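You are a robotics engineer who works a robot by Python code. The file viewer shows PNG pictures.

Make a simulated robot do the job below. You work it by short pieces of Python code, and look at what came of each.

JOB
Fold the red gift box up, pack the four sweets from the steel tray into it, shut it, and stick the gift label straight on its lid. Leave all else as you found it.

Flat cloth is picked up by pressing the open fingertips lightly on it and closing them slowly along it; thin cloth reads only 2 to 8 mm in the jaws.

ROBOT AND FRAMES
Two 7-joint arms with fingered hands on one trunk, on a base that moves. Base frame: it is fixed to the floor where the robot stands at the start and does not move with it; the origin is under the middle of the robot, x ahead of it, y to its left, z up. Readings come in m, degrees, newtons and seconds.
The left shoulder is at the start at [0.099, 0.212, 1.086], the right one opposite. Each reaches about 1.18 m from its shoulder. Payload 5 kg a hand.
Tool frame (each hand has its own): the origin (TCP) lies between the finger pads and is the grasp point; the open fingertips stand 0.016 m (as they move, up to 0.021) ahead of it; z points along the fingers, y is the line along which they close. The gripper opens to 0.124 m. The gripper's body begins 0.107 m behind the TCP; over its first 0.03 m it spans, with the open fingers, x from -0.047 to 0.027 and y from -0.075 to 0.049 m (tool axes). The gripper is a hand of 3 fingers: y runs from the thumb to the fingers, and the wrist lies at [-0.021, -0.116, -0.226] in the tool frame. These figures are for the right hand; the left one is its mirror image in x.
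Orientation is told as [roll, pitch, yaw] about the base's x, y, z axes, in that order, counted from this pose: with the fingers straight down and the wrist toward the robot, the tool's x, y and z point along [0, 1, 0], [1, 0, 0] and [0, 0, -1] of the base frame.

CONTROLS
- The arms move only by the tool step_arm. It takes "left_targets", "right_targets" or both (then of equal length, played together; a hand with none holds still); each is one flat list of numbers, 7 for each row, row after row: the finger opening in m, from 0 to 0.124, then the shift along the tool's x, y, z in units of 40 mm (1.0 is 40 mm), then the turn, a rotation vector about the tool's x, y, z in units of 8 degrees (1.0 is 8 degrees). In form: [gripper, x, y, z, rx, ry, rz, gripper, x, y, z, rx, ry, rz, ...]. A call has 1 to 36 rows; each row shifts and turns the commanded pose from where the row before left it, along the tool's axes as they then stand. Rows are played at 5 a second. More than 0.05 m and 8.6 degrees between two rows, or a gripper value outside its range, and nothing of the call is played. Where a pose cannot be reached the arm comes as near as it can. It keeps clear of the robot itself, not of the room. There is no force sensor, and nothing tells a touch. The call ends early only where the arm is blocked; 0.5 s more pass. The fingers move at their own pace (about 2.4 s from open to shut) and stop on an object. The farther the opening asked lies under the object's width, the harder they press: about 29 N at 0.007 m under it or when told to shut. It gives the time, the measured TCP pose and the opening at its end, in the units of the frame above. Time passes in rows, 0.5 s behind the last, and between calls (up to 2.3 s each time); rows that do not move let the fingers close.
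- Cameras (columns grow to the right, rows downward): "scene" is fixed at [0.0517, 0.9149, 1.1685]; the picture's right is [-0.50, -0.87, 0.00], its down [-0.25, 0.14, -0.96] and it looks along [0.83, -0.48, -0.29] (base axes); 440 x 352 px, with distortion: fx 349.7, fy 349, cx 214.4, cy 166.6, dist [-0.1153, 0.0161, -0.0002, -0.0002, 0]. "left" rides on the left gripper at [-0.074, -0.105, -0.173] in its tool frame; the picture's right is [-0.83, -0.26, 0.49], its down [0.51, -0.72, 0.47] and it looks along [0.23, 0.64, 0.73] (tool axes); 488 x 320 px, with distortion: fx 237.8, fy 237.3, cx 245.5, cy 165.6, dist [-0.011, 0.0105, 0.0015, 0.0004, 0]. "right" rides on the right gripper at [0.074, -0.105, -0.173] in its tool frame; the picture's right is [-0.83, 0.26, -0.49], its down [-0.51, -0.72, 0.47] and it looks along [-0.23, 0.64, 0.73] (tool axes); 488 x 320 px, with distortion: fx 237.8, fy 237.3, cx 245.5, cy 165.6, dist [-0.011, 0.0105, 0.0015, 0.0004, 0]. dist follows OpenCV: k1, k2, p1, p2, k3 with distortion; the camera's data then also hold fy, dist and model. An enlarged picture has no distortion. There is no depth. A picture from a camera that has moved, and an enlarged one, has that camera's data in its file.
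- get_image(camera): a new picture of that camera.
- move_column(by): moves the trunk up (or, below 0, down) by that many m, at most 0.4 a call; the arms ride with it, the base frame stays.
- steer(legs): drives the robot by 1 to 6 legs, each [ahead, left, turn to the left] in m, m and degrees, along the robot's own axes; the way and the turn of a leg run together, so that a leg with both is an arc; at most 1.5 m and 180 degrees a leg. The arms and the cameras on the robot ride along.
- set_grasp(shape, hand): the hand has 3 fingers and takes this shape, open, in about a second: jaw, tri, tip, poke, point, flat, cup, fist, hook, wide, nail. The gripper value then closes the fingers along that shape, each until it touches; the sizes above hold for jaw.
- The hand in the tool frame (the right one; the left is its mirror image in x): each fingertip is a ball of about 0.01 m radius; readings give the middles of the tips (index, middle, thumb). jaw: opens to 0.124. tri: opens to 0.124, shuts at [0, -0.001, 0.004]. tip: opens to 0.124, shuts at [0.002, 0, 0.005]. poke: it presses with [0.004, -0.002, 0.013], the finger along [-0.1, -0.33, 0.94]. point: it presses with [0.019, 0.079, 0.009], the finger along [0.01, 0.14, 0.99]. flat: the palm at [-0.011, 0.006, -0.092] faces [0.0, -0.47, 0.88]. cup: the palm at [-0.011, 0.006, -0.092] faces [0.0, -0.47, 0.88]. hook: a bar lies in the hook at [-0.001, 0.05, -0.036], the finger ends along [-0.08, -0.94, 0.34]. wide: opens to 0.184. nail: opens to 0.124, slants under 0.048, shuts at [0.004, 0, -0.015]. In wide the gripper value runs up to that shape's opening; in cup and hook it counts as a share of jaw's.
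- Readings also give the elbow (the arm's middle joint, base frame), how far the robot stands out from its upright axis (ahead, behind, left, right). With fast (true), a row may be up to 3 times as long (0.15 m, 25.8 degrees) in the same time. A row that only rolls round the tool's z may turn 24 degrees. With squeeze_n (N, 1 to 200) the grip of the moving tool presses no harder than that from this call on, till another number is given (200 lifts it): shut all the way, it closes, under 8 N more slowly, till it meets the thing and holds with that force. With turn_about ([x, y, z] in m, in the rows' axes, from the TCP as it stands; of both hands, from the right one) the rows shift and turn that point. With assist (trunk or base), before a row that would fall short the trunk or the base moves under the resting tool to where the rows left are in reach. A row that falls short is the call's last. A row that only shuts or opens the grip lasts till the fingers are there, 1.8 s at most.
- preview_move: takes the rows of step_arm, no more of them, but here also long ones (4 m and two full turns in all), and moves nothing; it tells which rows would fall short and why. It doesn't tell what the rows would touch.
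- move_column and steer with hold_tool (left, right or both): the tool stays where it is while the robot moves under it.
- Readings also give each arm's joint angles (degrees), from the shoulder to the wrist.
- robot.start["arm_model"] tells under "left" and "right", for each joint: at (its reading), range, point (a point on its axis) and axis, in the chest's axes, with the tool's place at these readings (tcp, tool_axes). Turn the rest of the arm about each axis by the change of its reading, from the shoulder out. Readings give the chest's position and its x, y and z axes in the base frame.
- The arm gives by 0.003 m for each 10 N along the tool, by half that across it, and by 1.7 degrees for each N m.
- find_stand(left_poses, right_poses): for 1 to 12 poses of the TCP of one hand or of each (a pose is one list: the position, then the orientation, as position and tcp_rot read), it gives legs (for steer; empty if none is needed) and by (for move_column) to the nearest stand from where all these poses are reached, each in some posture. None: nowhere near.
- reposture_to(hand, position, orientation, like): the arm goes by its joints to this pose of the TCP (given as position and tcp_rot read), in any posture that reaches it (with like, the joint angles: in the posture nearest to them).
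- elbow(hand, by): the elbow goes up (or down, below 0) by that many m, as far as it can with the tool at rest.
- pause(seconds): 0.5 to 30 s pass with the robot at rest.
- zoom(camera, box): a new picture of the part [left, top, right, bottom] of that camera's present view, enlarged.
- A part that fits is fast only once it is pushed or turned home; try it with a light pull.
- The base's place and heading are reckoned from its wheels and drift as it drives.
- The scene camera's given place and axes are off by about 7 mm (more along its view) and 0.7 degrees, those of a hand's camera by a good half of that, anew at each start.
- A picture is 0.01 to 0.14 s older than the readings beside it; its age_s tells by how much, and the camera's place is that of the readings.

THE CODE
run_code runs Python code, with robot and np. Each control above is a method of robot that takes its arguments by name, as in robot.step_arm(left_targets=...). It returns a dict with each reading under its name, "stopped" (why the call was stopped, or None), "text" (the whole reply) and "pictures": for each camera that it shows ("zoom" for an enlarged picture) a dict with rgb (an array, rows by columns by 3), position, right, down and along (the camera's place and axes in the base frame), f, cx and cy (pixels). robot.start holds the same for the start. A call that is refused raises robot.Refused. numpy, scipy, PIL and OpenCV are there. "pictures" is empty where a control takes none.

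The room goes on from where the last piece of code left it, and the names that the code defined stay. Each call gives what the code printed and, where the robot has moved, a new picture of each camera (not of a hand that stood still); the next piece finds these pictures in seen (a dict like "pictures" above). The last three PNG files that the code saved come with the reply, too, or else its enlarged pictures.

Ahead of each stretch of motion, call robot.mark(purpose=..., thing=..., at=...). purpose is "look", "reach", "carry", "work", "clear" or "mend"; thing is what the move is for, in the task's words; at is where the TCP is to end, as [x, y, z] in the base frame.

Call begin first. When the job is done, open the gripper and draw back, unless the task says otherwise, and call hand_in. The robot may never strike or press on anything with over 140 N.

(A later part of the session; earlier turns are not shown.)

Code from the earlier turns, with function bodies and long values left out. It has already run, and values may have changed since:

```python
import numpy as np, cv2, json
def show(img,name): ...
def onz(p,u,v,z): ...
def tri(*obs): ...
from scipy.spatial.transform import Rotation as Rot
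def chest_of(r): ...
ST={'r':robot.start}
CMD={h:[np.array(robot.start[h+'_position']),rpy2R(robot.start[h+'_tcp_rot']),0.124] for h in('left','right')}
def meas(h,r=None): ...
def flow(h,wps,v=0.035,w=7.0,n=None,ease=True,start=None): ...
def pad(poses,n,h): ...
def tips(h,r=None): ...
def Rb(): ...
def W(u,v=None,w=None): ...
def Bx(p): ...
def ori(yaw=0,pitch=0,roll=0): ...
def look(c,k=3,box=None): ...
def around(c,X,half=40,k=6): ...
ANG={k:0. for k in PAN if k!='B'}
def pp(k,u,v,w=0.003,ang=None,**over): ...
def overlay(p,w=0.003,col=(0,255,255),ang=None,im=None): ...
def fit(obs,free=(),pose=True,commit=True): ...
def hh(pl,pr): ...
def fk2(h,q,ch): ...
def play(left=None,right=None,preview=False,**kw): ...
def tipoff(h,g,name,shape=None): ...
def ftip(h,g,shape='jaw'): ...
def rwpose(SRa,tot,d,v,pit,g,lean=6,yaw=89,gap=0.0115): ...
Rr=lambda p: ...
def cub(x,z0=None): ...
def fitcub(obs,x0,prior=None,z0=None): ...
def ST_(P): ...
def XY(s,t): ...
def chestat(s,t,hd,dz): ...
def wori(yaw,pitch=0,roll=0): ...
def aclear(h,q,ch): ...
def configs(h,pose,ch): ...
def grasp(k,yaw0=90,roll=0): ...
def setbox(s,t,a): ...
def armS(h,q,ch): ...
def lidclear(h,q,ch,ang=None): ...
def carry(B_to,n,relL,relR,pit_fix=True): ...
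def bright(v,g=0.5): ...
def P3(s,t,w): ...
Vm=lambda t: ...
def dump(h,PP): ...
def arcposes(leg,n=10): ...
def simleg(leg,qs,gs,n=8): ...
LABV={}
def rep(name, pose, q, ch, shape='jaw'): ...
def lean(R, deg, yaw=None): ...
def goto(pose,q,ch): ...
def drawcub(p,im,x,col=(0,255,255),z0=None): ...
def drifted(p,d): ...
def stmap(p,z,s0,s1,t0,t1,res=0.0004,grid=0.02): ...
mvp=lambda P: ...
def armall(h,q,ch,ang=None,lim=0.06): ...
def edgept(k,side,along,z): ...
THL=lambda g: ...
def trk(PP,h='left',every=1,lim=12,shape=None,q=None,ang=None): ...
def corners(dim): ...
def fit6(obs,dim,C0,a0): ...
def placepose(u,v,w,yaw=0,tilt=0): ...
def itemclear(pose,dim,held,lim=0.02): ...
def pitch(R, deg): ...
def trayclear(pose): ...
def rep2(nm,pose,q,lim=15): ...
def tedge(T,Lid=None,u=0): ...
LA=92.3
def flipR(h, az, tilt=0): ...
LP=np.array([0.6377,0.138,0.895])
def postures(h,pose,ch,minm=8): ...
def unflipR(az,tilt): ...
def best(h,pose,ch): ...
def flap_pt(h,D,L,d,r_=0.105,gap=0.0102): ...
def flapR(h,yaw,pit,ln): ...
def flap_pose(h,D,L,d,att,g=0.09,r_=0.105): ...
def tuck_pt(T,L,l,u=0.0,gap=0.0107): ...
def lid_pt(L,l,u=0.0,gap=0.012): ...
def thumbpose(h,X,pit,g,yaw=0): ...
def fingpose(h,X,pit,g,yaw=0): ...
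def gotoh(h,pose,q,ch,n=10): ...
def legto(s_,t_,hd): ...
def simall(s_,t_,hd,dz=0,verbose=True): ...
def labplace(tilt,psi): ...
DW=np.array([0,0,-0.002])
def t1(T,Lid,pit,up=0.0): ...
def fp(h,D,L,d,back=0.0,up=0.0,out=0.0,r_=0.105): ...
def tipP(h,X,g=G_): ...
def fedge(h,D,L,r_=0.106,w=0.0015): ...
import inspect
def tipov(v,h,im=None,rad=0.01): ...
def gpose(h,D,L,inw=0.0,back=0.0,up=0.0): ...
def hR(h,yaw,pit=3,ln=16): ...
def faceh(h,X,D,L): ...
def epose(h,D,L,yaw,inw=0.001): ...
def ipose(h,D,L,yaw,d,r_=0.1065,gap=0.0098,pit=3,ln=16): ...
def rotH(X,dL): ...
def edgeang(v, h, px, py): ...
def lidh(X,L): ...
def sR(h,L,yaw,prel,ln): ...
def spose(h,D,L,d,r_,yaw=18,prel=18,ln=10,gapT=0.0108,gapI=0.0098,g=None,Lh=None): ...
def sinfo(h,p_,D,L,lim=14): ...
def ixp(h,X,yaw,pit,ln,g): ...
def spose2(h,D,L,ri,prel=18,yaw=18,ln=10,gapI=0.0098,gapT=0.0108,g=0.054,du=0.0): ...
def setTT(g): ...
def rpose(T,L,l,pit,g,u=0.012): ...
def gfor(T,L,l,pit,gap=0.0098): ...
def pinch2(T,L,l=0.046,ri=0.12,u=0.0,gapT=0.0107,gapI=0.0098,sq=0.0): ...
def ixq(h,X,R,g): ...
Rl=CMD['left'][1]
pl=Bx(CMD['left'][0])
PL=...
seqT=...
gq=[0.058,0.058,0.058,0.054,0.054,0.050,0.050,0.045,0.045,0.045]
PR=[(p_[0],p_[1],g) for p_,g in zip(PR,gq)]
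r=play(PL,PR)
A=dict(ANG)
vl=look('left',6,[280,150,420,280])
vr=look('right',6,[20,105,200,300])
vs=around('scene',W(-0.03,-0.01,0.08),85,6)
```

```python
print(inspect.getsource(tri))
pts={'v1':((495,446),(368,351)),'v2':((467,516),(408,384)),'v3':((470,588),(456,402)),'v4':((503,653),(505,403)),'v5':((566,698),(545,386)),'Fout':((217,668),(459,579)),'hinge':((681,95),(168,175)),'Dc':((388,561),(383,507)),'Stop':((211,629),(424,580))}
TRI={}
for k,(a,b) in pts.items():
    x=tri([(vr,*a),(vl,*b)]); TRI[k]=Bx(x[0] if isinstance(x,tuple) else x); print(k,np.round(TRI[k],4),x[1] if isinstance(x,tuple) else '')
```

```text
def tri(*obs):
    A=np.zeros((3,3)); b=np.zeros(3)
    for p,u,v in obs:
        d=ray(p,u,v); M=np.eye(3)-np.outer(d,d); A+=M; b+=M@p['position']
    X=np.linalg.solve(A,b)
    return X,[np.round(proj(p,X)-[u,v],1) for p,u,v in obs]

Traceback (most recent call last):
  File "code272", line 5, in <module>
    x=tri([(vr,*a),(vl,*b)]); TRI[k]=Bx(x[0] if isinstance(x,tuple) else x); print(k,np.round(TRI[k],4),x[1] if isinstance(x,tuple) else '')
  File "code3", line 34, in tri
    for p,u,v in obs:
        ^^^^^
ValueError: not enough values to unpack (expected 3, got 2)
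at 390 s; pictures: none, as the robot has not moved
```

```python
for k,(a,b) in pts.items():
    x=tri((vr,*a),(vl,*b)); TRI[k]=Bx(x[0]); print(k,np.round(TRI[k],4),x[1])
ANG.update(DL=89,DR=89,Lid=58,T=103)
obs=[(vs,('B',0.129,0.078,0),33,548),(vs,('B',-0.1305,-0.078,0),863,675),(vs,('SL',-0.2035,-0.078,0),884,462),(vs,('K',-0.1253,0.152,0),541,608),(vs,('K',0.1253,0.152,0),29,360),(vs,('Lid',-0.1175,0.301,0),819,234),(vs,('Lid',0.1175,0.301,0),310,92),
(vl,('Lid',-0.1175,0.301,0.0015),168,175),(vl,('F',-0.1253,-0.1514,0),459,579),(vl,('B',-0.1305,0.078,0),203,697),(vl,('SL',-0.2035,0.078,0),56,466),(vl,('SL',-0.2035,-0.078,0),422,583),(vl,('T',-0.0875,0.37,0),545,386),
(vr,('Lid',-0.1175,0.301,0.0015),681,95),(vr,('F',-0.1253,-0.1514,0),217,668),(vr,('SL',-0.2035,-0.078,0),204,628),(vr,('B',-0.1305,-0.078,0),3,1060),(vr,('T',-0.0875,0.37,0),566,698)]
fit(obs,free=('Lid','F','K','T')); EU=Rb()[:,0]; EV=Rb()[:,1]
print('tip',np.round(pp('T',0,0.37,0.0),4),'wall',np.round(pp('F',0.03,-0.1514,0.003),4))
for k in TRI: print(k,np.round(Bx(tri((vr,*pts[k][0]),(vl,*pts[k][1]))[0]),4))
print(np.round(Bx(tips('right')),4))
```

```text
v1 [-0.1139 -0.0668  0.1129] [array([-5.2, 13.5]), array([-8.4, -5.8])]
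v2 [-0.1123 -0.0699  0.1049] [array([-4.8, 12.9]), array([-8.2, -5.3])]
v3 [-0.1077 -0.0726  0.0983] [array([-4.7, 13. ]), array([-8.5, -5.2])]
v4 [-0.1006 -0.0744  0.0935] [array([-4.6, 13.4]), array([-8.9, -5.1])]
v5 [-0.0919 -0.0741  0.0913] [array([-4.7, 14.2]), array([-9.6, -5.3])]
Fout [-0.1269 -0.0758  0.0756] [array([-5.9, 14.6]), array([-9.7, -6. ])]
hinge [-0.1191 -0.0461  0.1553] [array([-5.6, 13.4]), array([-7. , -6.7])]
Dc [-0.1217 -0.0547  0.0826] [array([-4.9, 12.8]), array([-8.5, -5.7])]
Stop [-0.1307 -0.072   0.077 ] [array([-5.3, 13. ]), array([-8.6, -5.5])]
box [0.6302 0.5358 0.8191] 10.94 moved(box frame) mm [-1.2  6.1  0. ] {'Lid': np.float64(57.5), 'F': np.float64(86.8), 'K': np.float64(91.3), 'T': np.float64(100.4)}
 res [ 5.3  6.4  5.7  3.9  5.3  4.2  4.   1.2  3.9  1.4  2.7 13.5  9.5  7.7  0.2 14.4  4.7 21.6] nudge mm [array([-0.6,  1.3,  0.8]), array([-1.3, -1.8,  3.6]), array([ 3.5, -3.3,  2.2])]
tip [ 0.     -0.08    0.0921] wall [ 0.03   -0.0807  0.0778]
v1 [-0.1127 -0.073   0.1129]
v2 [-0.111  -0.0761  0.1049]
v3 [-0.1064 -0.0788  0.0983]
v4 [-0.0994 -0.0806  0.0935]
v5 [-0.0906 -0.0803  0.0913]
Fout [-0.1257 -0.082   0.0756]
hinge [-0.1179 -0.0523  0.1553]
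Dc [-0.1205 -0.0609  0.0826]
Stop [-0.1294 -0.0782  0.077 ]
[[-0.0077 -0.0286  0.1521]
 [ 0.0164 -0.0285  0.1536]
 [-0.0006 -0.0822  0.1177]]
at 390 s; pictures: none, as the robot has not moved
```

```python
def relpose(base,new):
    # apply the change base->new (ideal poses) to the present command
    dR=new[1]@base[1].T
    return (CB[0]+(new[0]-base[0]),dR@CB[1],CB[2]+(new[2]-base[2]))
CB=list(CMD['right']); L0=ANG['Lid']; T0=ANG['T']
print(np.round(lidh(Bx(tips('right')[:2].mean(0)),L0),4))
b0,pt=pinch2(T0,L0,0.045,0.129); print(pt,b0[2],np.round(Bx(b0[0]),4),np.round(Bx(meas('right')[0]),4))
PR=[]
for T,L,ri in [(103,L0+0.3,0.1293),(106,L0+0.7,0.1296),(108,L0+1.0,0.13)]:
    n_,pt=pinch2(T,L,0.045,ri); p_=relpose(b0,n_); PR.append((p_[0],p_[1],0.0405)); print(pt,p_[2],np.round(Bx(p_[0]),4),np.round(pp('T',0,0.37,0.0,T=T,Lid=L),4))
r=play(None,PR)
print(np.round(Bx(tips('right')),4),r['right_fingertips'])
vl=look('left',6,[280,150,420,280]); vr=look('right',6,[20,105,200,300]); vs=around('scene',W(-0.03,-0.01,0.08),85,6)
show(vl['rgb'],'l.png'); show(vr['rgb'],'r.png'); show(vs['rgb'],'s.png')
```

```text
[0.0089 0.0044 0.128 ]
37.08305805609164 0.045201106897631356 [ 0.     -0.0573  0.1384] [ 0.0001 -0.0582  0.1378]
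39.50041208574309 0.04425861795035465 [ 0.0012 -0.0549  0.1345] [ 0.     -0.0771  0.0901]
42.29151040281612 0.04342092135708707 [ 0.0012 -0.0546  0.1328] [ 0.     -0.0738  0.0879]
44.37820556384092 0.04279670513640058 [ 0.0012 -0.0544  0.1318] [ 0.     -0.0715  0.0865]
t=391.3 stopped: None
  left [0.4442 0.4015 0.99  ] rot [0.2, -48.0, 73.0] w 0.0481 err mm [ 0.6 -0.2  0.9] deg 0.2 elbow [0.2666, -0.2551, 1.1292] q [53.6, 75.0, -42.7, 111.2, 58.3, 3.5, 13.6]
  right [0.6416 0.4798 0.9526] rot [0.0, -41.7, 100.9] w 0.0427 err mm [-0.2 -2.8  1.7] deg 0.3 elbow [1.1442, 0.3238, 1.0395] q [89.5, 18.8, -86.8, 107.9, -14.7, -92.5, 88.2]
[[-0.0075 -0.0312  0.1505]
 [ 0.0167 -0.0297  0.1529]
 [ 0.0005 -0.0782  0.111 ]] [[0.008, 0.0307, 0.0046], [-0.0162, 0.0335, 0.0038], [0.0, -0.0306, 0.0028]]
at 391 s; pictures: scene, right, l.png, r.png, s.png
```

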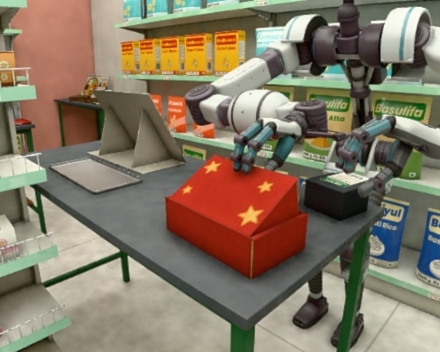

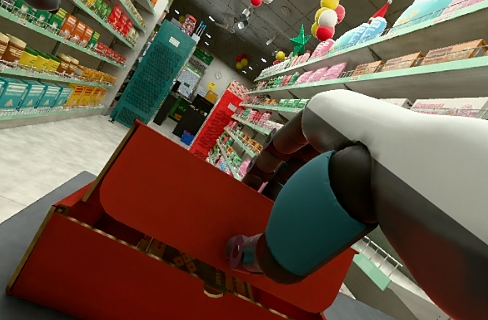

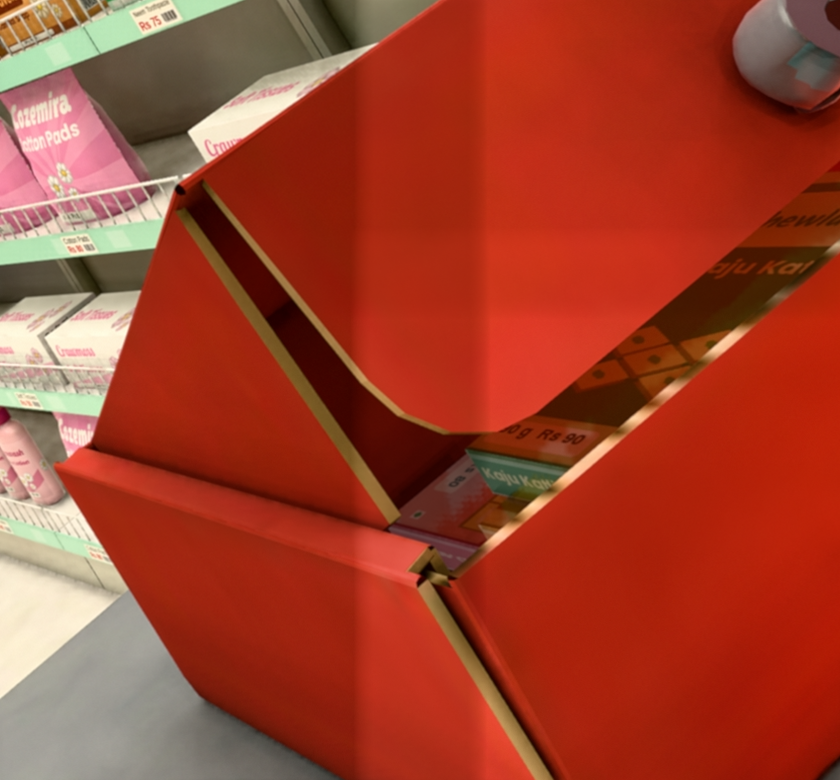

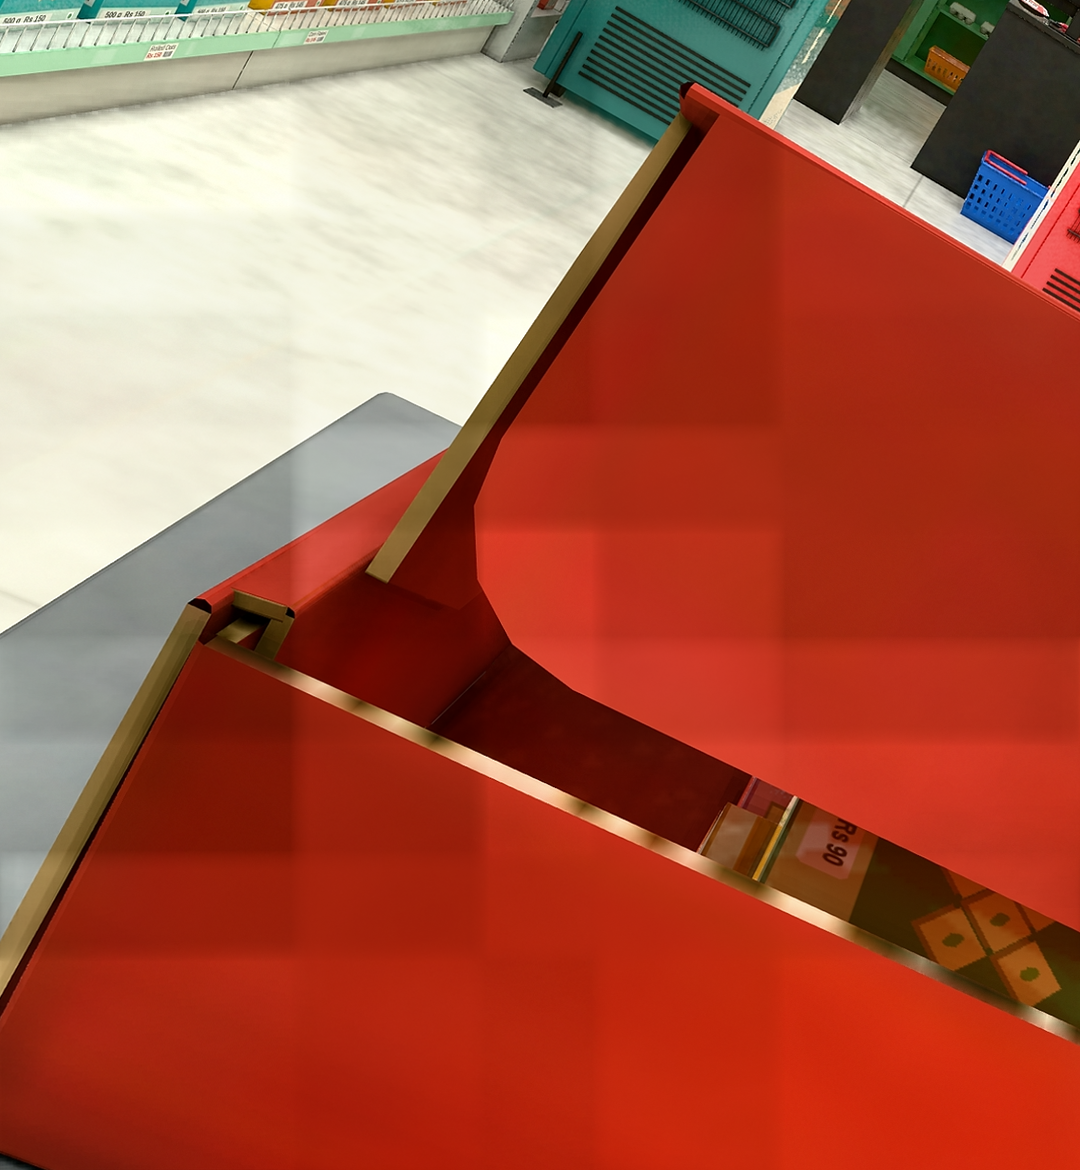

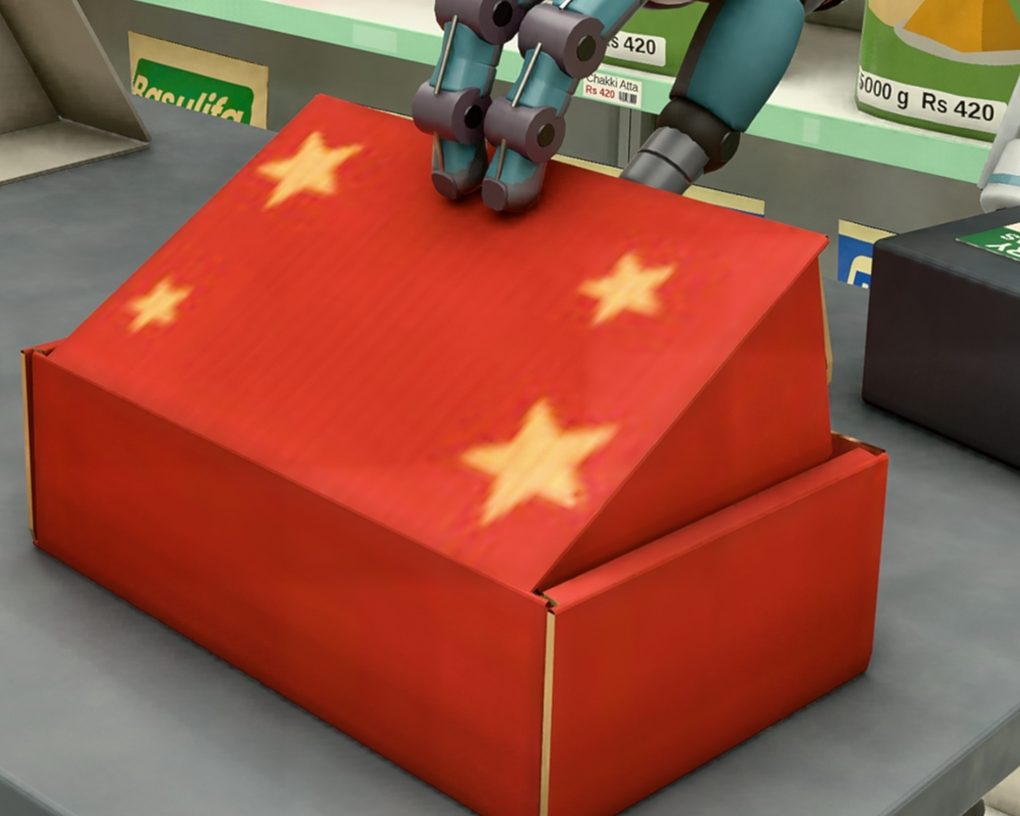

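```python
pts={'v1':((501,439),(366,381)),'v2':((475,507),(403,413)),'v3':((479,580),(448,431)),'v4':((512,644),(495,431)),'v5':((574,688),(535,413)),'Fout':((203,643),(455,580)),'hinge':((687,90),(181,190)),'Dc':((366,572),(388,524)),'Stop':((199,605),(420,581))}
for k,(a,b) in pts.items():
    x=tri((vr,*a),(vl,*b)); TRI[k]=Bx(x[0]); print(k,np.round(TRI[k],4),x[1])
d=TRI['v5']-TRI['hinge']; print('tuck dir',180-np.degrees(np.arctan2(-d[1],-d[2])), 'tip rel wall outer',np.round(TRI['v5']-TRI['Fout'],4))
```

```text
v1 [-0.1133 -0.0693  0.1065] [array([-4.5,  7. ]), array([-3.7, -4. ])]
v2 [-0.1115 -0.0715  0.0986] [array([-4.3,  6.8]), array([-3.7, -3.8])]
v3 [-0.1067 -0.0733  0.0916] [array([-4. ,  6.6]), array([-3.7, -3.5])]
v4 [-0.0997 -0.075   0.0871] [array([-4.2,  7.2]), array([-4.1, -3.7])]
v5 [-0.0911 -0.0753  0.0855] [array([-5.1,  9.1]), array([-5.3, -4.6])]
Fout [-0.1259 -0.0829  0.0759] [array([-6.,  9.]), array([-5.2, -4.7])]
hinge [-0.1181 -0.0558  0.1515] [array([-4.2,  5.9]), array([-2.6, -4. ])]
Dc [-0.1208 -0.0615  0.0791] [array([-4.2,  6.7]), array([-3.8, -3.8])]
Stop [-0.1295 -0.0787  0.077 ] [array([-5.2,  7.8]), array([-4.4, -4.2])]
tuck dir 163.5462052372927 tip rel wall outer [0.0348 0.0076 0.0096]
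at 391 s; pictures: none, as the robot has not moved
```

```python
HG=np.array([0,0.0757,0.0765]); CB=list(CMD['right']); Ft=ftip('right',0.043)
PR=[]
for dL in (1.2,3.2,5.6,8,9.5):
    # both tips turn with the lid about its hinge
    Rr_=Rb()@Rot.from_rotvec([np.radians(dL),0,0]).as_matrix()@Rb().T
    PR.append((W(HG)+Rr_@(CB[0]-W(HG)),Rr_@CB[1],CB[2]))
trk(PR,'right',2,lim=25,ang=dict(Lid=68,T=105))
print([hh((*meas('left'),0.047),p_) for p_ in PR[-1:]])
```

```text
0 [0.162 0.326 0.129] 0.041  [ 89  19 -88 108 -17 -92  89] 22 arm {} {'F': (19, 'thtip'), 'Lid': (13, 'idxtip'), 'T': (-5, 'thtip')}
2 [0.161 0.322 0.119] 0.041  [ 88  19 -90 107 -23 -93  91] 22 arm {} {'holder': (52, 'wrist'), 'F': (8, 'thtip'), 'Lid': (3, 'idxtip'), 'T': (-4, 'thtip')}
4 [0.161 0.32  0.11 ] 0.041  [ 87  18 -93 106 -28 -93  93] 22 arm {'holder': 26} {'holder': (26, 'wrist'), 'F': (0, 'thtip'), 'Lid': (-5, 'idxtip'), 'T': (-5, 'thtip')}
[(135, 'cam', 'cam')]
at 391 s; pictures: none, as the robot has not moved
```

```python
Ft=np.array(ST['r']['right_fingertips'])[:2].mean(0); XF=Bx(CB[0]+CB[1]@Ft)
def fpose(dL,dp,g):
    X=rotH(XF,dL); R=Rb()@Rot.from_rotvec([np.radians(dp),0,0]).as_matrix()@Rb().T@CB[1]
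    return (W(X)-R@(Ft+ftip('right',g)-ftip('right',0.0405)),R,g)
PR=[fpose(*a,0.0405) for a in [(1.2,1.2),(3.2,3.2),(5.5,5.5),(7.8,6.0),(9.3,6.0)]]
robot.mark(purpose='work',thing='tuck the lid flap into the gift box',at=[float(x) for x in PR[-1][0]])
r=play(None,PR)
print(np.round(Bx(tips('right')),4),r['right_fingertips'])
vl=look('left',6,[280,150,440,290]); vr=look('right',3); vs=around('scene',W(-0.03,-0.01,0.08),85,6)
show(vl['rgb'],'l.png'); show(vr['rgb'],'r.png'); show(vs['rgb'],'s.png')
```

```text
t=392.9 stopped: None
  left [0.444  0.4016 0.9899] rot [0.2, -48.0, 73.0] w 0.0481 err mm [ 0.4 -0.1  0.8] deg 0.2 elbow [0.2666, -0.2551, 1.1292] q [53.6, 75.1, -42.6, 111.2, 58.4, 3.5, 13.6]
  right [0.6444 0.4723 0.9311] rot [-0.1, -48.0, 101.1] w 0.0402 err mm [ 1.  -2.   0.6] deg 0.1 elbow [1.1477, 0.3107, 1.0229] q [87.3, 18.7, -90.4, 107.0, -24.2, -92.8, 91.3]
[[-0.0066 -0.0411  0.1309]
 [ 0.0181 -0.0405  0.1313]
 [ 0.0016 -0.0812  0.0875]] [[0.0084, 0.0301, 0.0052], [-0.0163, 0.0308, 0.0053], [0.0003, -0.029, 0.0044]]
at 393 s; pictures: scene, right, l.png, r.png, s.png
```

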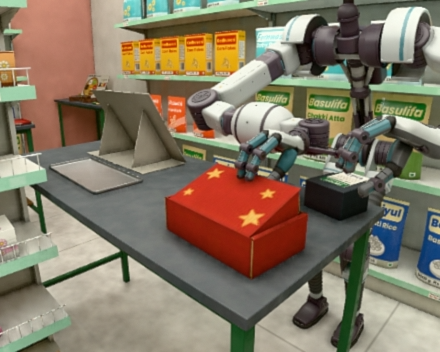

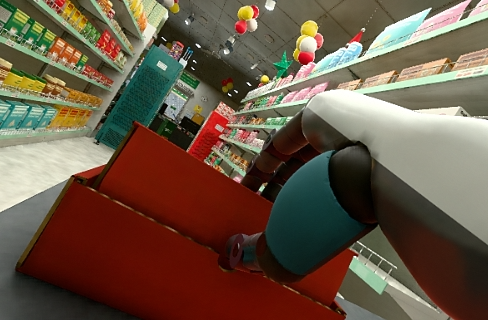

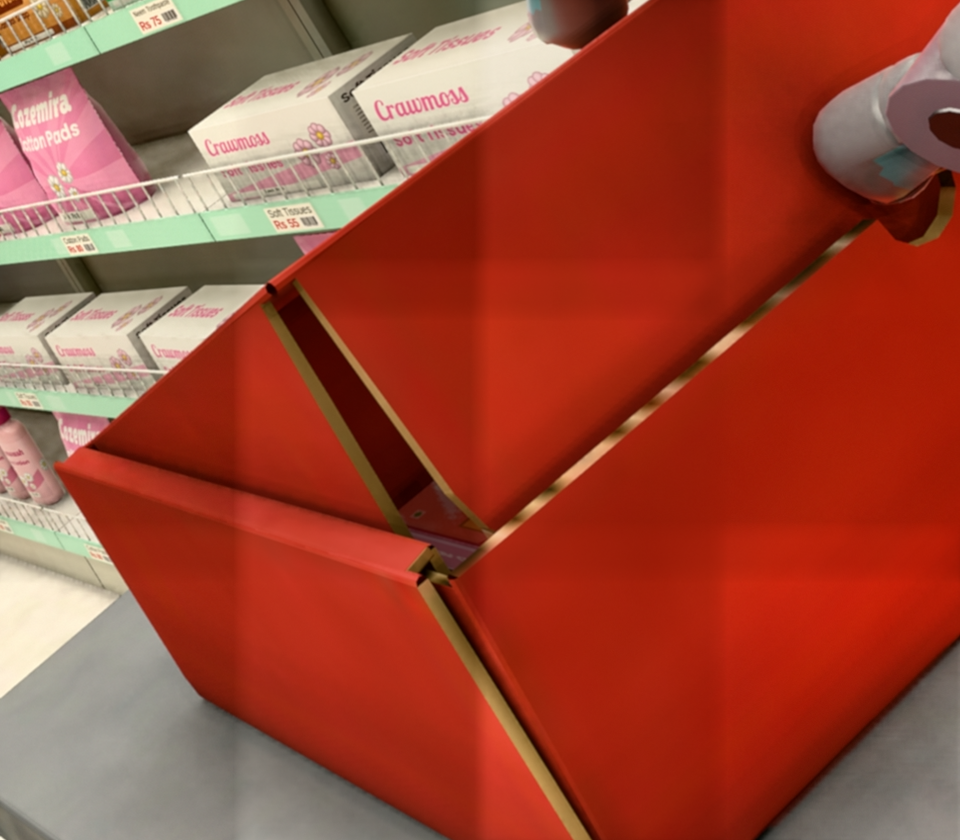

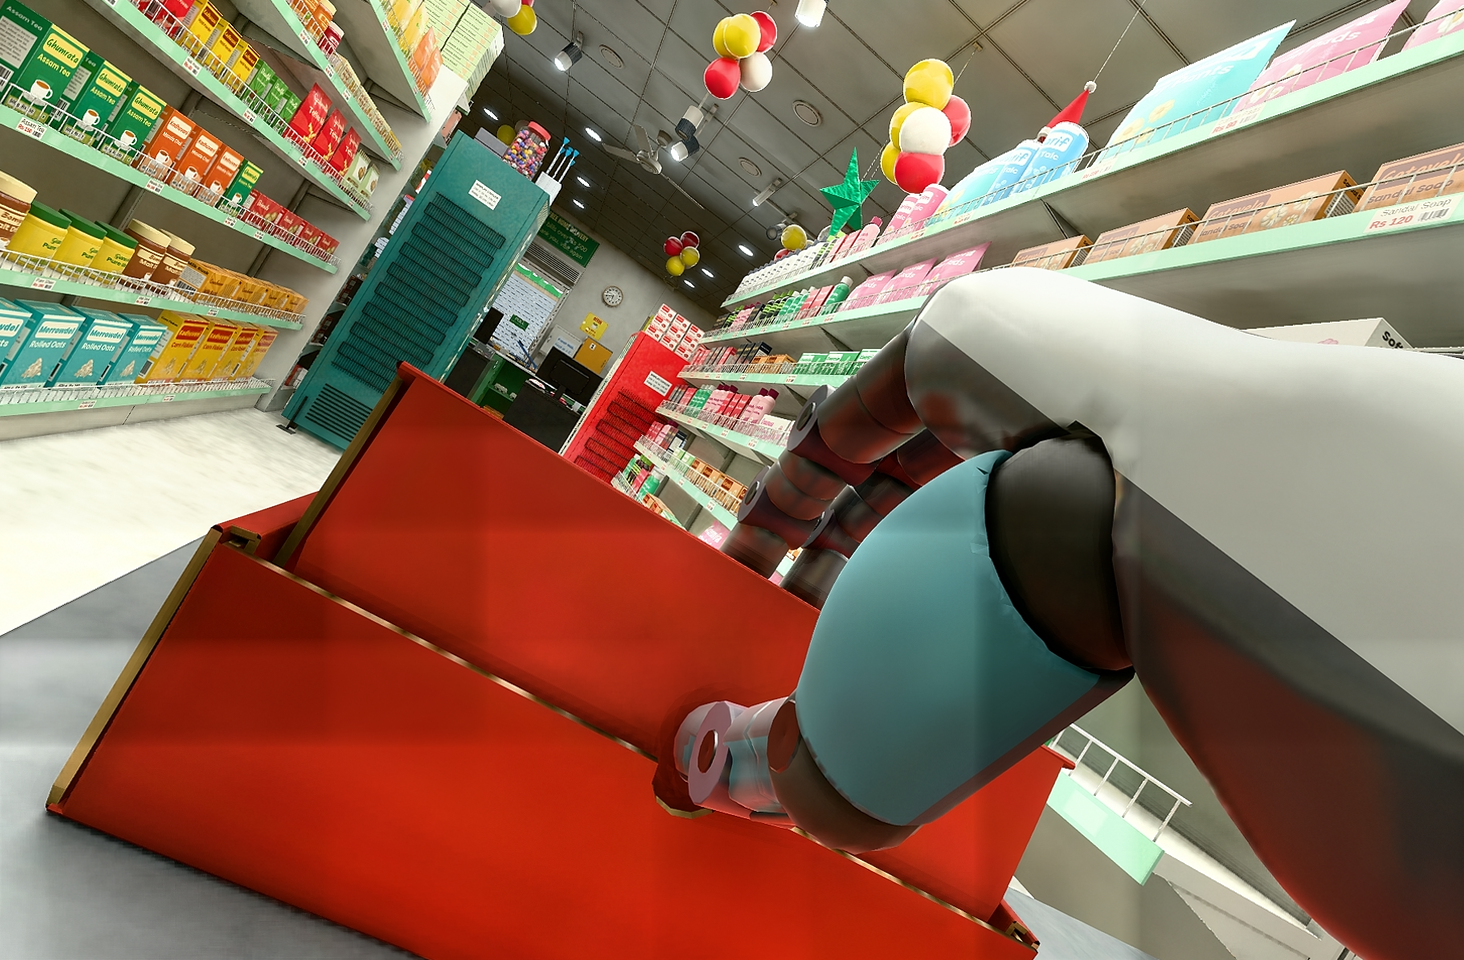

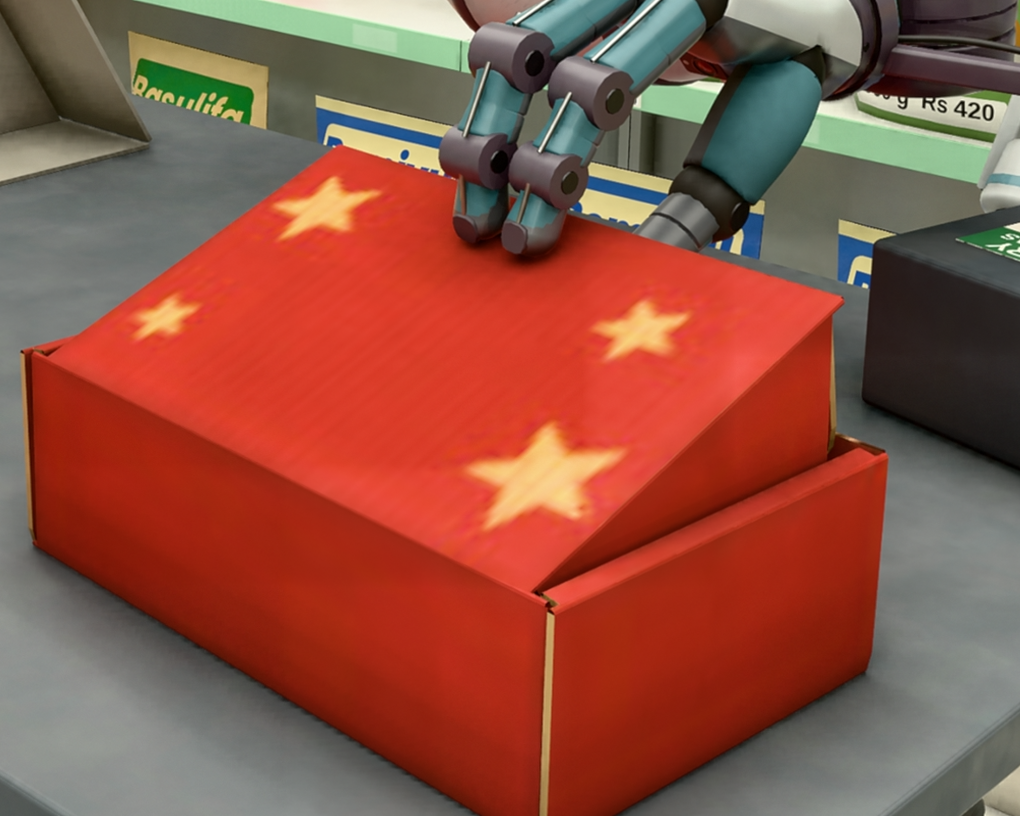

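```python
def fpose2(dL,dp,g,dr):
    X=rotH(XF,dL); e=X-HG; e[0]=0; X=X-dr*e/np.linalg.norm(e); R=Rb()@Rot.from_rotvec([np.radians(dp),0,0]).as_matrix()@Rb().T@CB[1]
    return (W(X)-R@(Ft+ftip('right',g)-ftip('right',0.0405)),R,g)
PR=[fpose2(*a) for a in [(9.6,1,0.047,0.001),(10.2,-5,0.053,0.002),(11.5,-10,0.058,0.003),(14,-12,0.058,0.004),(17.5,-12,0.058,0.0045),(21,-12,0.058,0.005),(24.5,-12,0.058,0.0055),(27.5,-12,0.058,0.006),(29.7,-12,0.058,0.0065),(31,-12,0.058,0.007)]]
for p_ in PR: print(np.round(Bx(p_[0]+p_[1]@ftip('right',p_[2])),4),np.round(Bx(p_[0]+p_[1]@tipoff('right',p_[2],'thtip')),4),np.round(Bx(p_[0]+p_[1]@tipoff('right',0.0405,'thtip')),4))
trk(PR,'right',3,lim=20,ang=dict(Lid=90,T=90))
play(None,PR,preview=True)
```

```text
[ 0.005  -0.0392  0.1296] [ 0.0013 -0.0889  0.0853] [ 0.0013 -0.0865  0.0876]
[ 0.005  -0.0391  0.1281] [ 0.0013 -0.0979  0.0857] [ 0.0013 -0.0929  0.0895]
[ 0.005  -0.0395  0.1253] [ 0.0013 -0.106   0.0855] [ 0.0013 -0.0986  0.0902]
[ 0.005  -0.0407  0.12  ] [ 0.0013 -0.1086  0.0826] [ 0.0013 -0.101   0.087 ]
[ 0.005  -0.0427  0.1128] [ 0.0013 -0.1106  0.0754] [ 0.0013 -0.103   0.0797]
[ 0.005  -0.0443  0.1055] [ 0.0013 -0.1122  0.068 ] [ 0.0013 -0.1046  0.0724]
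[ 0.005  -0.0455  0.0981] [ 0.0013 -0.1134  0.0607] [ 0.0013 -0.1058  0.0651]
[ 0.005  -0.046   0.0918] [ 0.0013 -0.1139  0.0543] [ 0.0013 -0.1063  0.0587]
[ 0.005  -0.0461  0.0871] [ 0.0013 -0.114   0.0497] [ 0.0013 -0.1064  0.0541]
[ 0.005  -0.0458  0.0843] [ 0.0013 -0.1137  0.0469] [ 0.0013 -0.1061  0.0513]
0 [0.161 0.315 0.11 ] 0.047  [ 87  19 -88 108 -18 -93  89] 22 arm {} {'F': (2, 'thtip'), 'Lid': (5, 'thtip'), 'T': (5, 'thtip')}
3 [0.16  0.305 0.105] 0.058  [ 88  19 -83 109  -4 -93  85] 21 arm {} {'F': (16, 'thtip')}
6 [0.16  0.3   0.083] 0.058  [ 86  19 -84 108  -5 -93  86] 22 arm {} {'Lid': (9, 'midtip')}
9 [0.16  0.3   0.069] 0.058  [ 86  19 -84 107  -6 -92  87] 23 arm {} {'Lid': (-4, 'midtip'), 'T': (20, 'idxtip')}
10 rows; every row is in reach
right fingertips at the last pose, as now bent (base frame): [[0.633, 0.482, 0.899], [0.657, 0.487, 0.899], [0.651, 0.433, 0.87]]
at 393 s; pictures: scene
```

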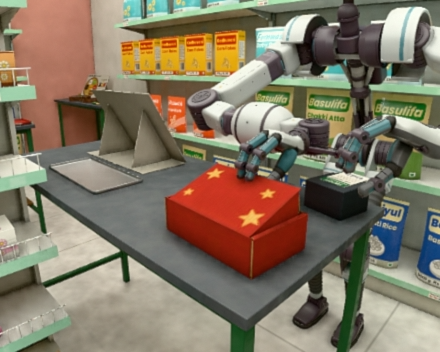

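```python
robot.mark(purpose='work',thing='press the lid of the gift box shut',at=[float(x) for x in PR[-1][0]])
r=play(None,PR)
print(np.round(Bx(tips('right')),4),r['right_fingertips'])
vl=look('left',6,[280,150,440,290]); vr=look('right',3); vs=around('scene',W(-0.03,-0.01,0.08),85,6)
show(vl['rgb'],'l.png'); show(vr['rgb'],'r.png'); show(vs['rgb'],'s.png')
```

```text
t=395.4 stopped: None
  left [0.444  0.4016 0.9898] rot [0.2, -48.0, 73.0] w 0.0481 err mm [ 0.4 -0.1  0.7] deg 0.2 elbow [0.2666, -0.2551, 1.1292] q [53.6, 75.1, -42.6, 111.2, 58.4, 3.5, 13.6]
  right [0.648  0.4548 0.8874] rot [0.0, -30.1, 101.0] w 0.0604 err mm [ 1.1 -1.3 -0.7] deg 0.1 elbow [1.1479, 0.3093, 1.0129] q [85.8, 18.7, -84.7, 107.4, -6.3, -91.9, 86.9]
[[-0.0056 -0.0466  0.0834]
 [ 0.0172 -0.045   0.0847]
 [ 0.0015 -0.1159  0.0454]] [[0.0076, 0.039, 0.0051], [-0.0152, 0.041, 0.0048], [0.0006, -0.04, 0.0032]]
at 395 s; pictures: scene, right, l.png, r.png, s.png
```

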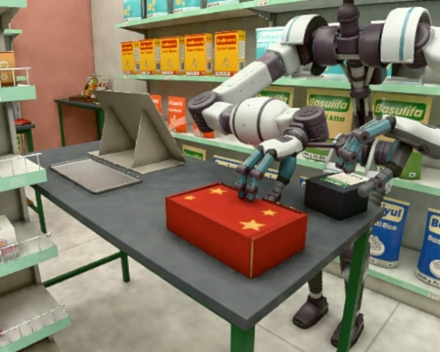

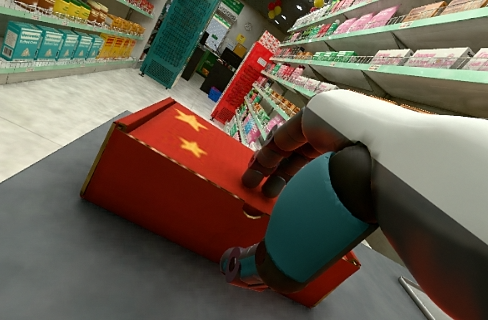

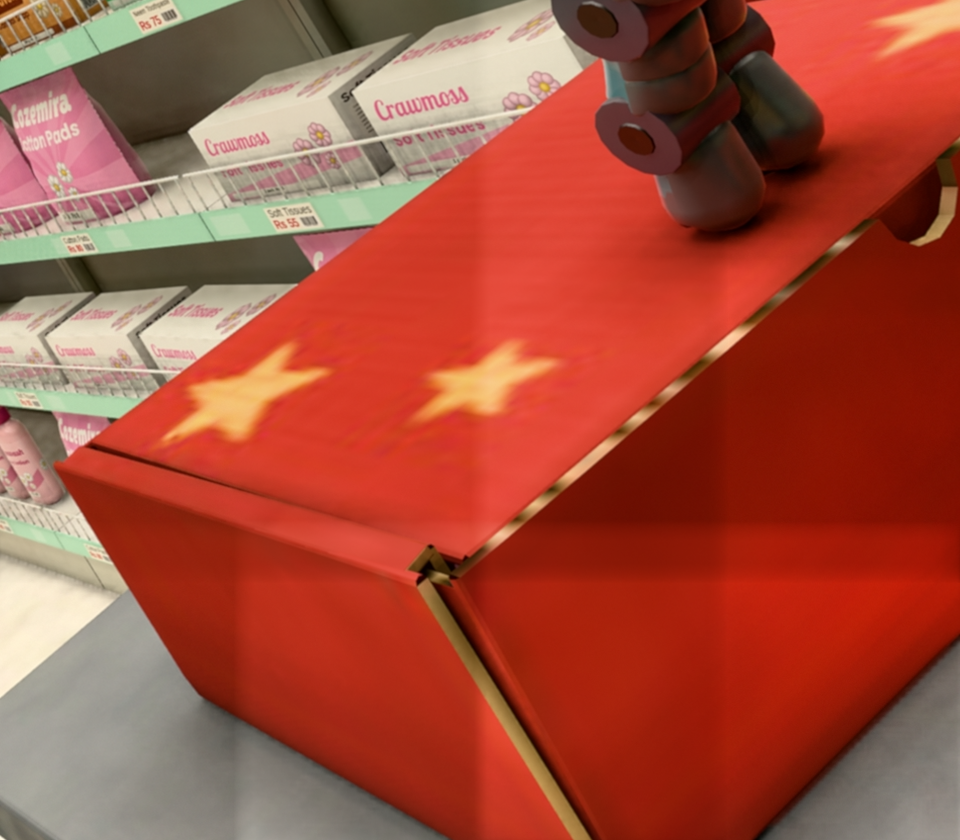

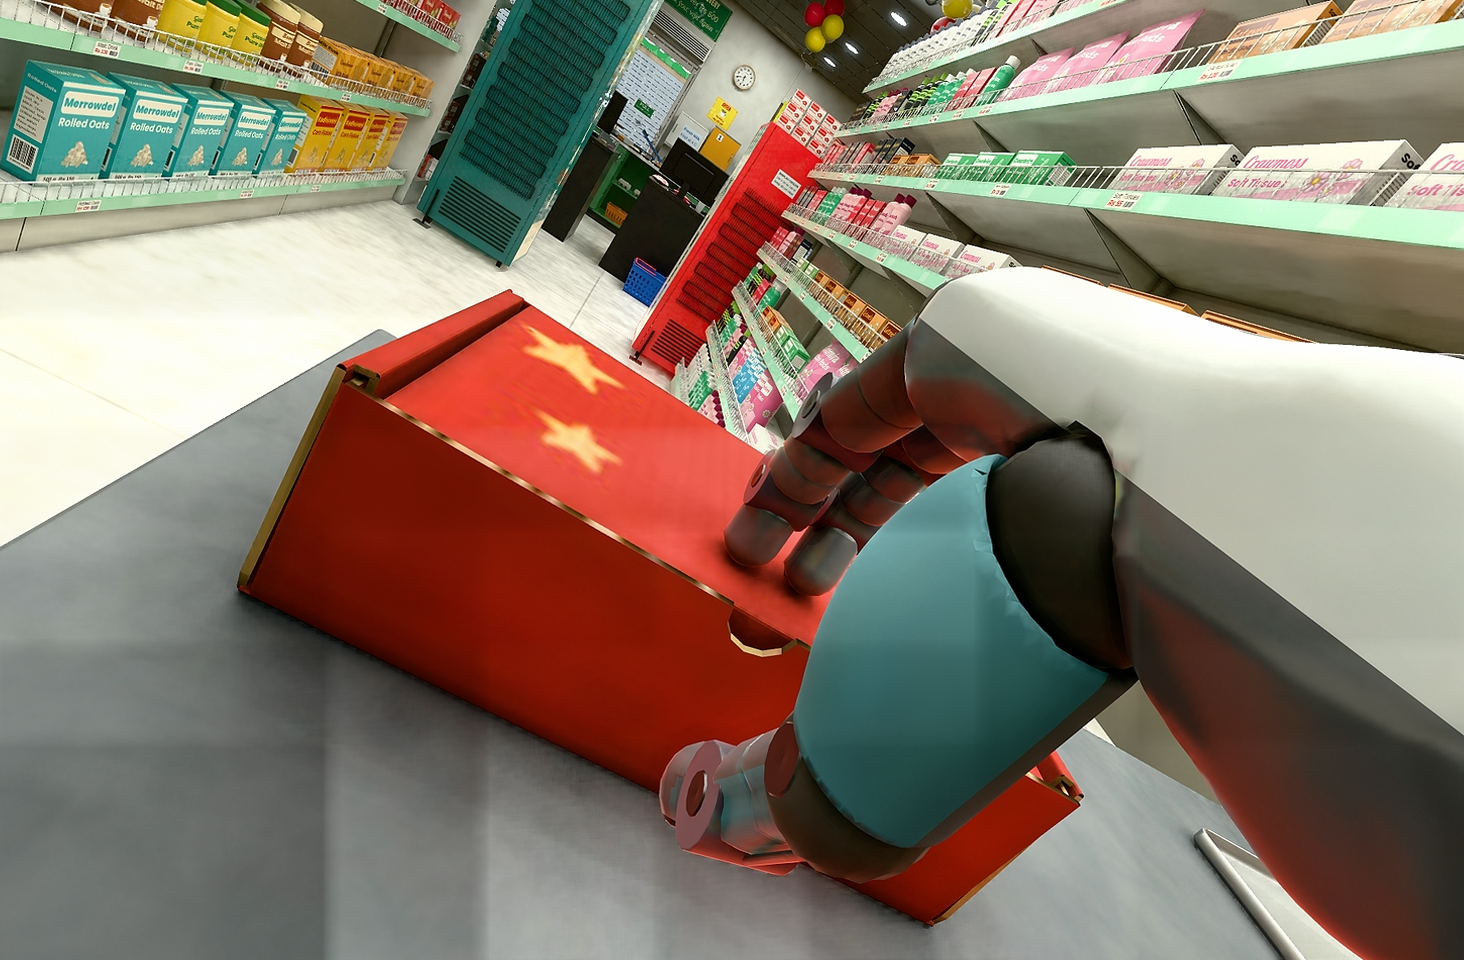

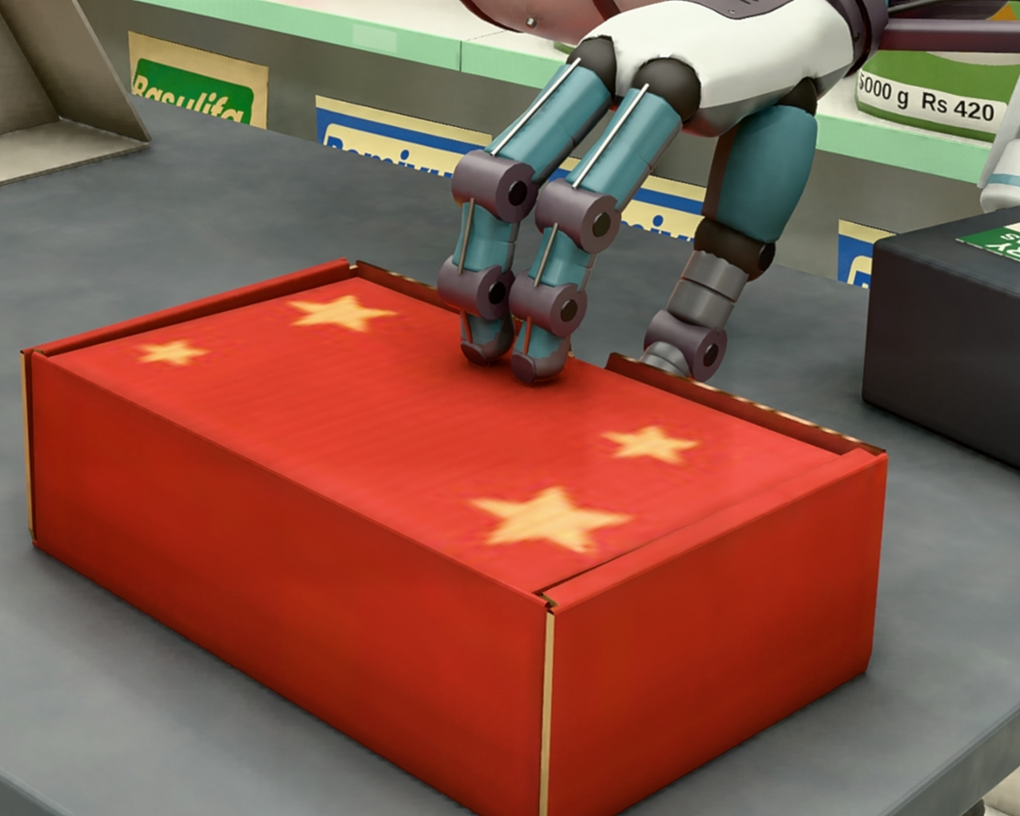

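```python
print(LP,LA,type(LABV),len(LABV), [ (v['cam'],v['rgb'].shape) for v in (LABV.values() if isinstance(LABV,dict) else LABV)])
vd=around('scene',np.array([0.635,0.19,0.895]),45,6); show(vd['rgb'],'s.png')
for i,v in enumerate(LABV.values() if isinstance(LABV,dict) else LABV):
    if i<2: show(v['rgb'],'lab%d.png'%i)
```

```text
[0.6377 0.138  0.895 ] 92.3 <class 'dict'> 3 [('right', (576, 880, 3)), ('scene', (720, 900, 3)), ('left', (900, 440, 3))]
at 395 s; pictures: s.png, lab0.png, lab1.png
```

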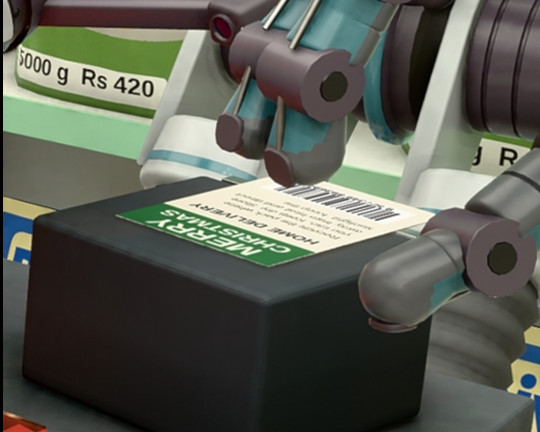

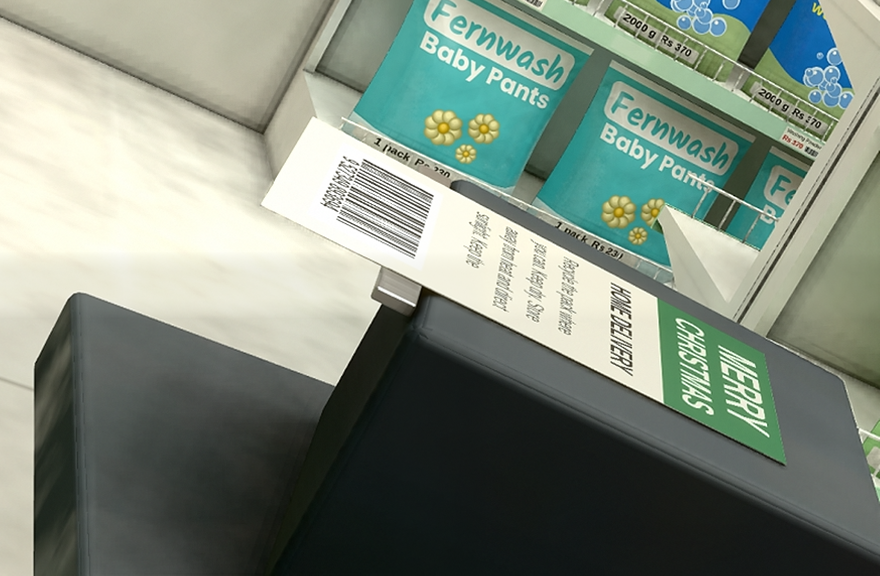

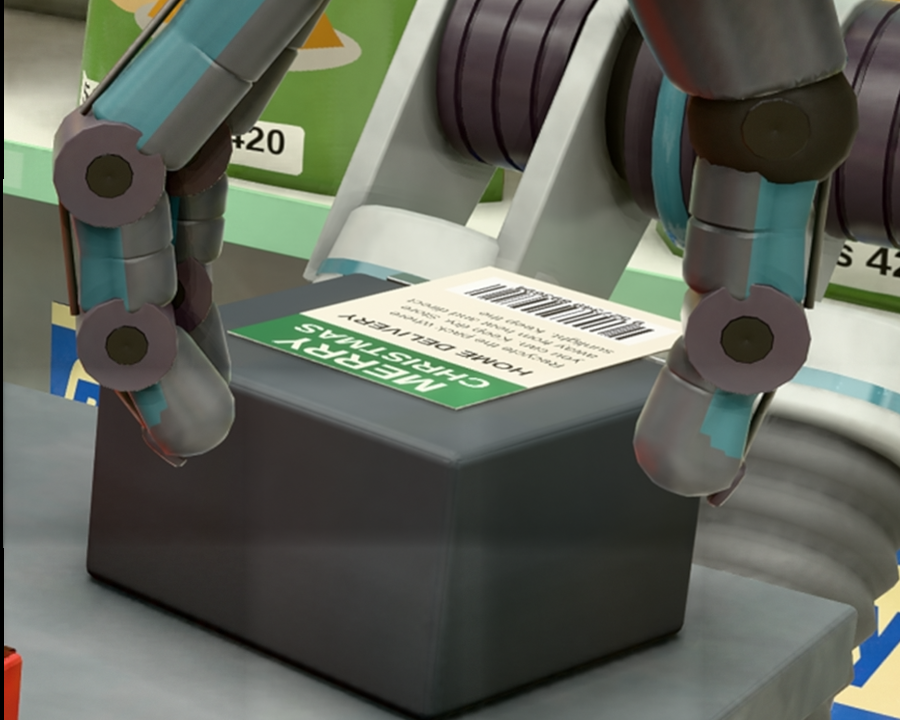

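```python
for k,v in LABV.items(): print(k,v['cam'],np.round(v['position'],3))
Vr,Vs,Vl=list(LABV.values())
for nm,a,b in [('farL',(785,463),(457,408)),('farR',(765,352),(228,332)),('nearR',(316,117),(487,266))]:
    print(nm,tri((Vr,*a),(Vs,*b)))
print('nearL',onz(Vr,262,204,0.895), 'plate',onz(Vr,383,268,0.894))
print(ST['r']['chest position'],ST['r']['robot x, y, heading'],ST['r']['trunk travel left (down, up)'])
ch=chest_of(ST['r']); print(np.round(fk2('left',np.array(ST['r']['left_joint angles']),ch)[2],3))
ANG.update(Lid=91,T=88,DL=90,DR=90)
for tilt in (15,20,25):
    Rp=unflipR(LA,tilt); pre=(LP-0.04*Rp[:,2],Rp,0.035)
    print(tilt,postures('left',pre,ch))
show(Vl['rgb'],'l.png')
```

```text
r1 right [1.087 0.156 1.03 ]
s1 scene [0.078 0.9   1.172]
l1 left [0.466 0.251 1.123]
farL (array([0.5965, 0.2529, 0.8855]), [array([-10.4, -57.5]), array([-45.1,  39.4])])
farR (array([0.6635, 0.2397, 0.9051]), [array([ 9.5, 54.2]), array([ 31.4, -31.2])])
nearR (array([0.6642, 0.1381, 0.9068]), [array([ 2.3, 42.5]), array([ 16.3, -23.3])])
nearL [0.6702 0.1334 0.895 ] plate [0.6686 0.1575 0.894 ]
[0.9389, -0.1836, 1.2577] [0.9518, -0.2337, 105.3] [-0.442, 0.121]
[[ 0.811 -0.2    1.249]
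 [ 0.73  -0.222  1.249]
 [ 0.592 -0.242  1.216]
 [ 0.266 -0.254  1.13 ]
 [ 0.271 -0.112  1.099]
 [ 0.353  0.174  1.055]
 [ 0.369  0.226  1.05 ]]
15 [(35, 8, [-23, 3, 11, 136, -25, 31, 39]), (35, 8, [-23, 3, 11, 136, 155, -31, -141]), (65, 9, [-25, 29, -2, 135, 31, 33, -16]), (71, 9, [-25, 34, -5, 135, -140, -36, 156]), (93, 9, [-19, 53, -19, 135, -119, -52, 136]), (93, 9, [-19, 53, -19, 135, 61, 52, -44])]
20 []
25 []
at 395 s; pictures: l.png
```

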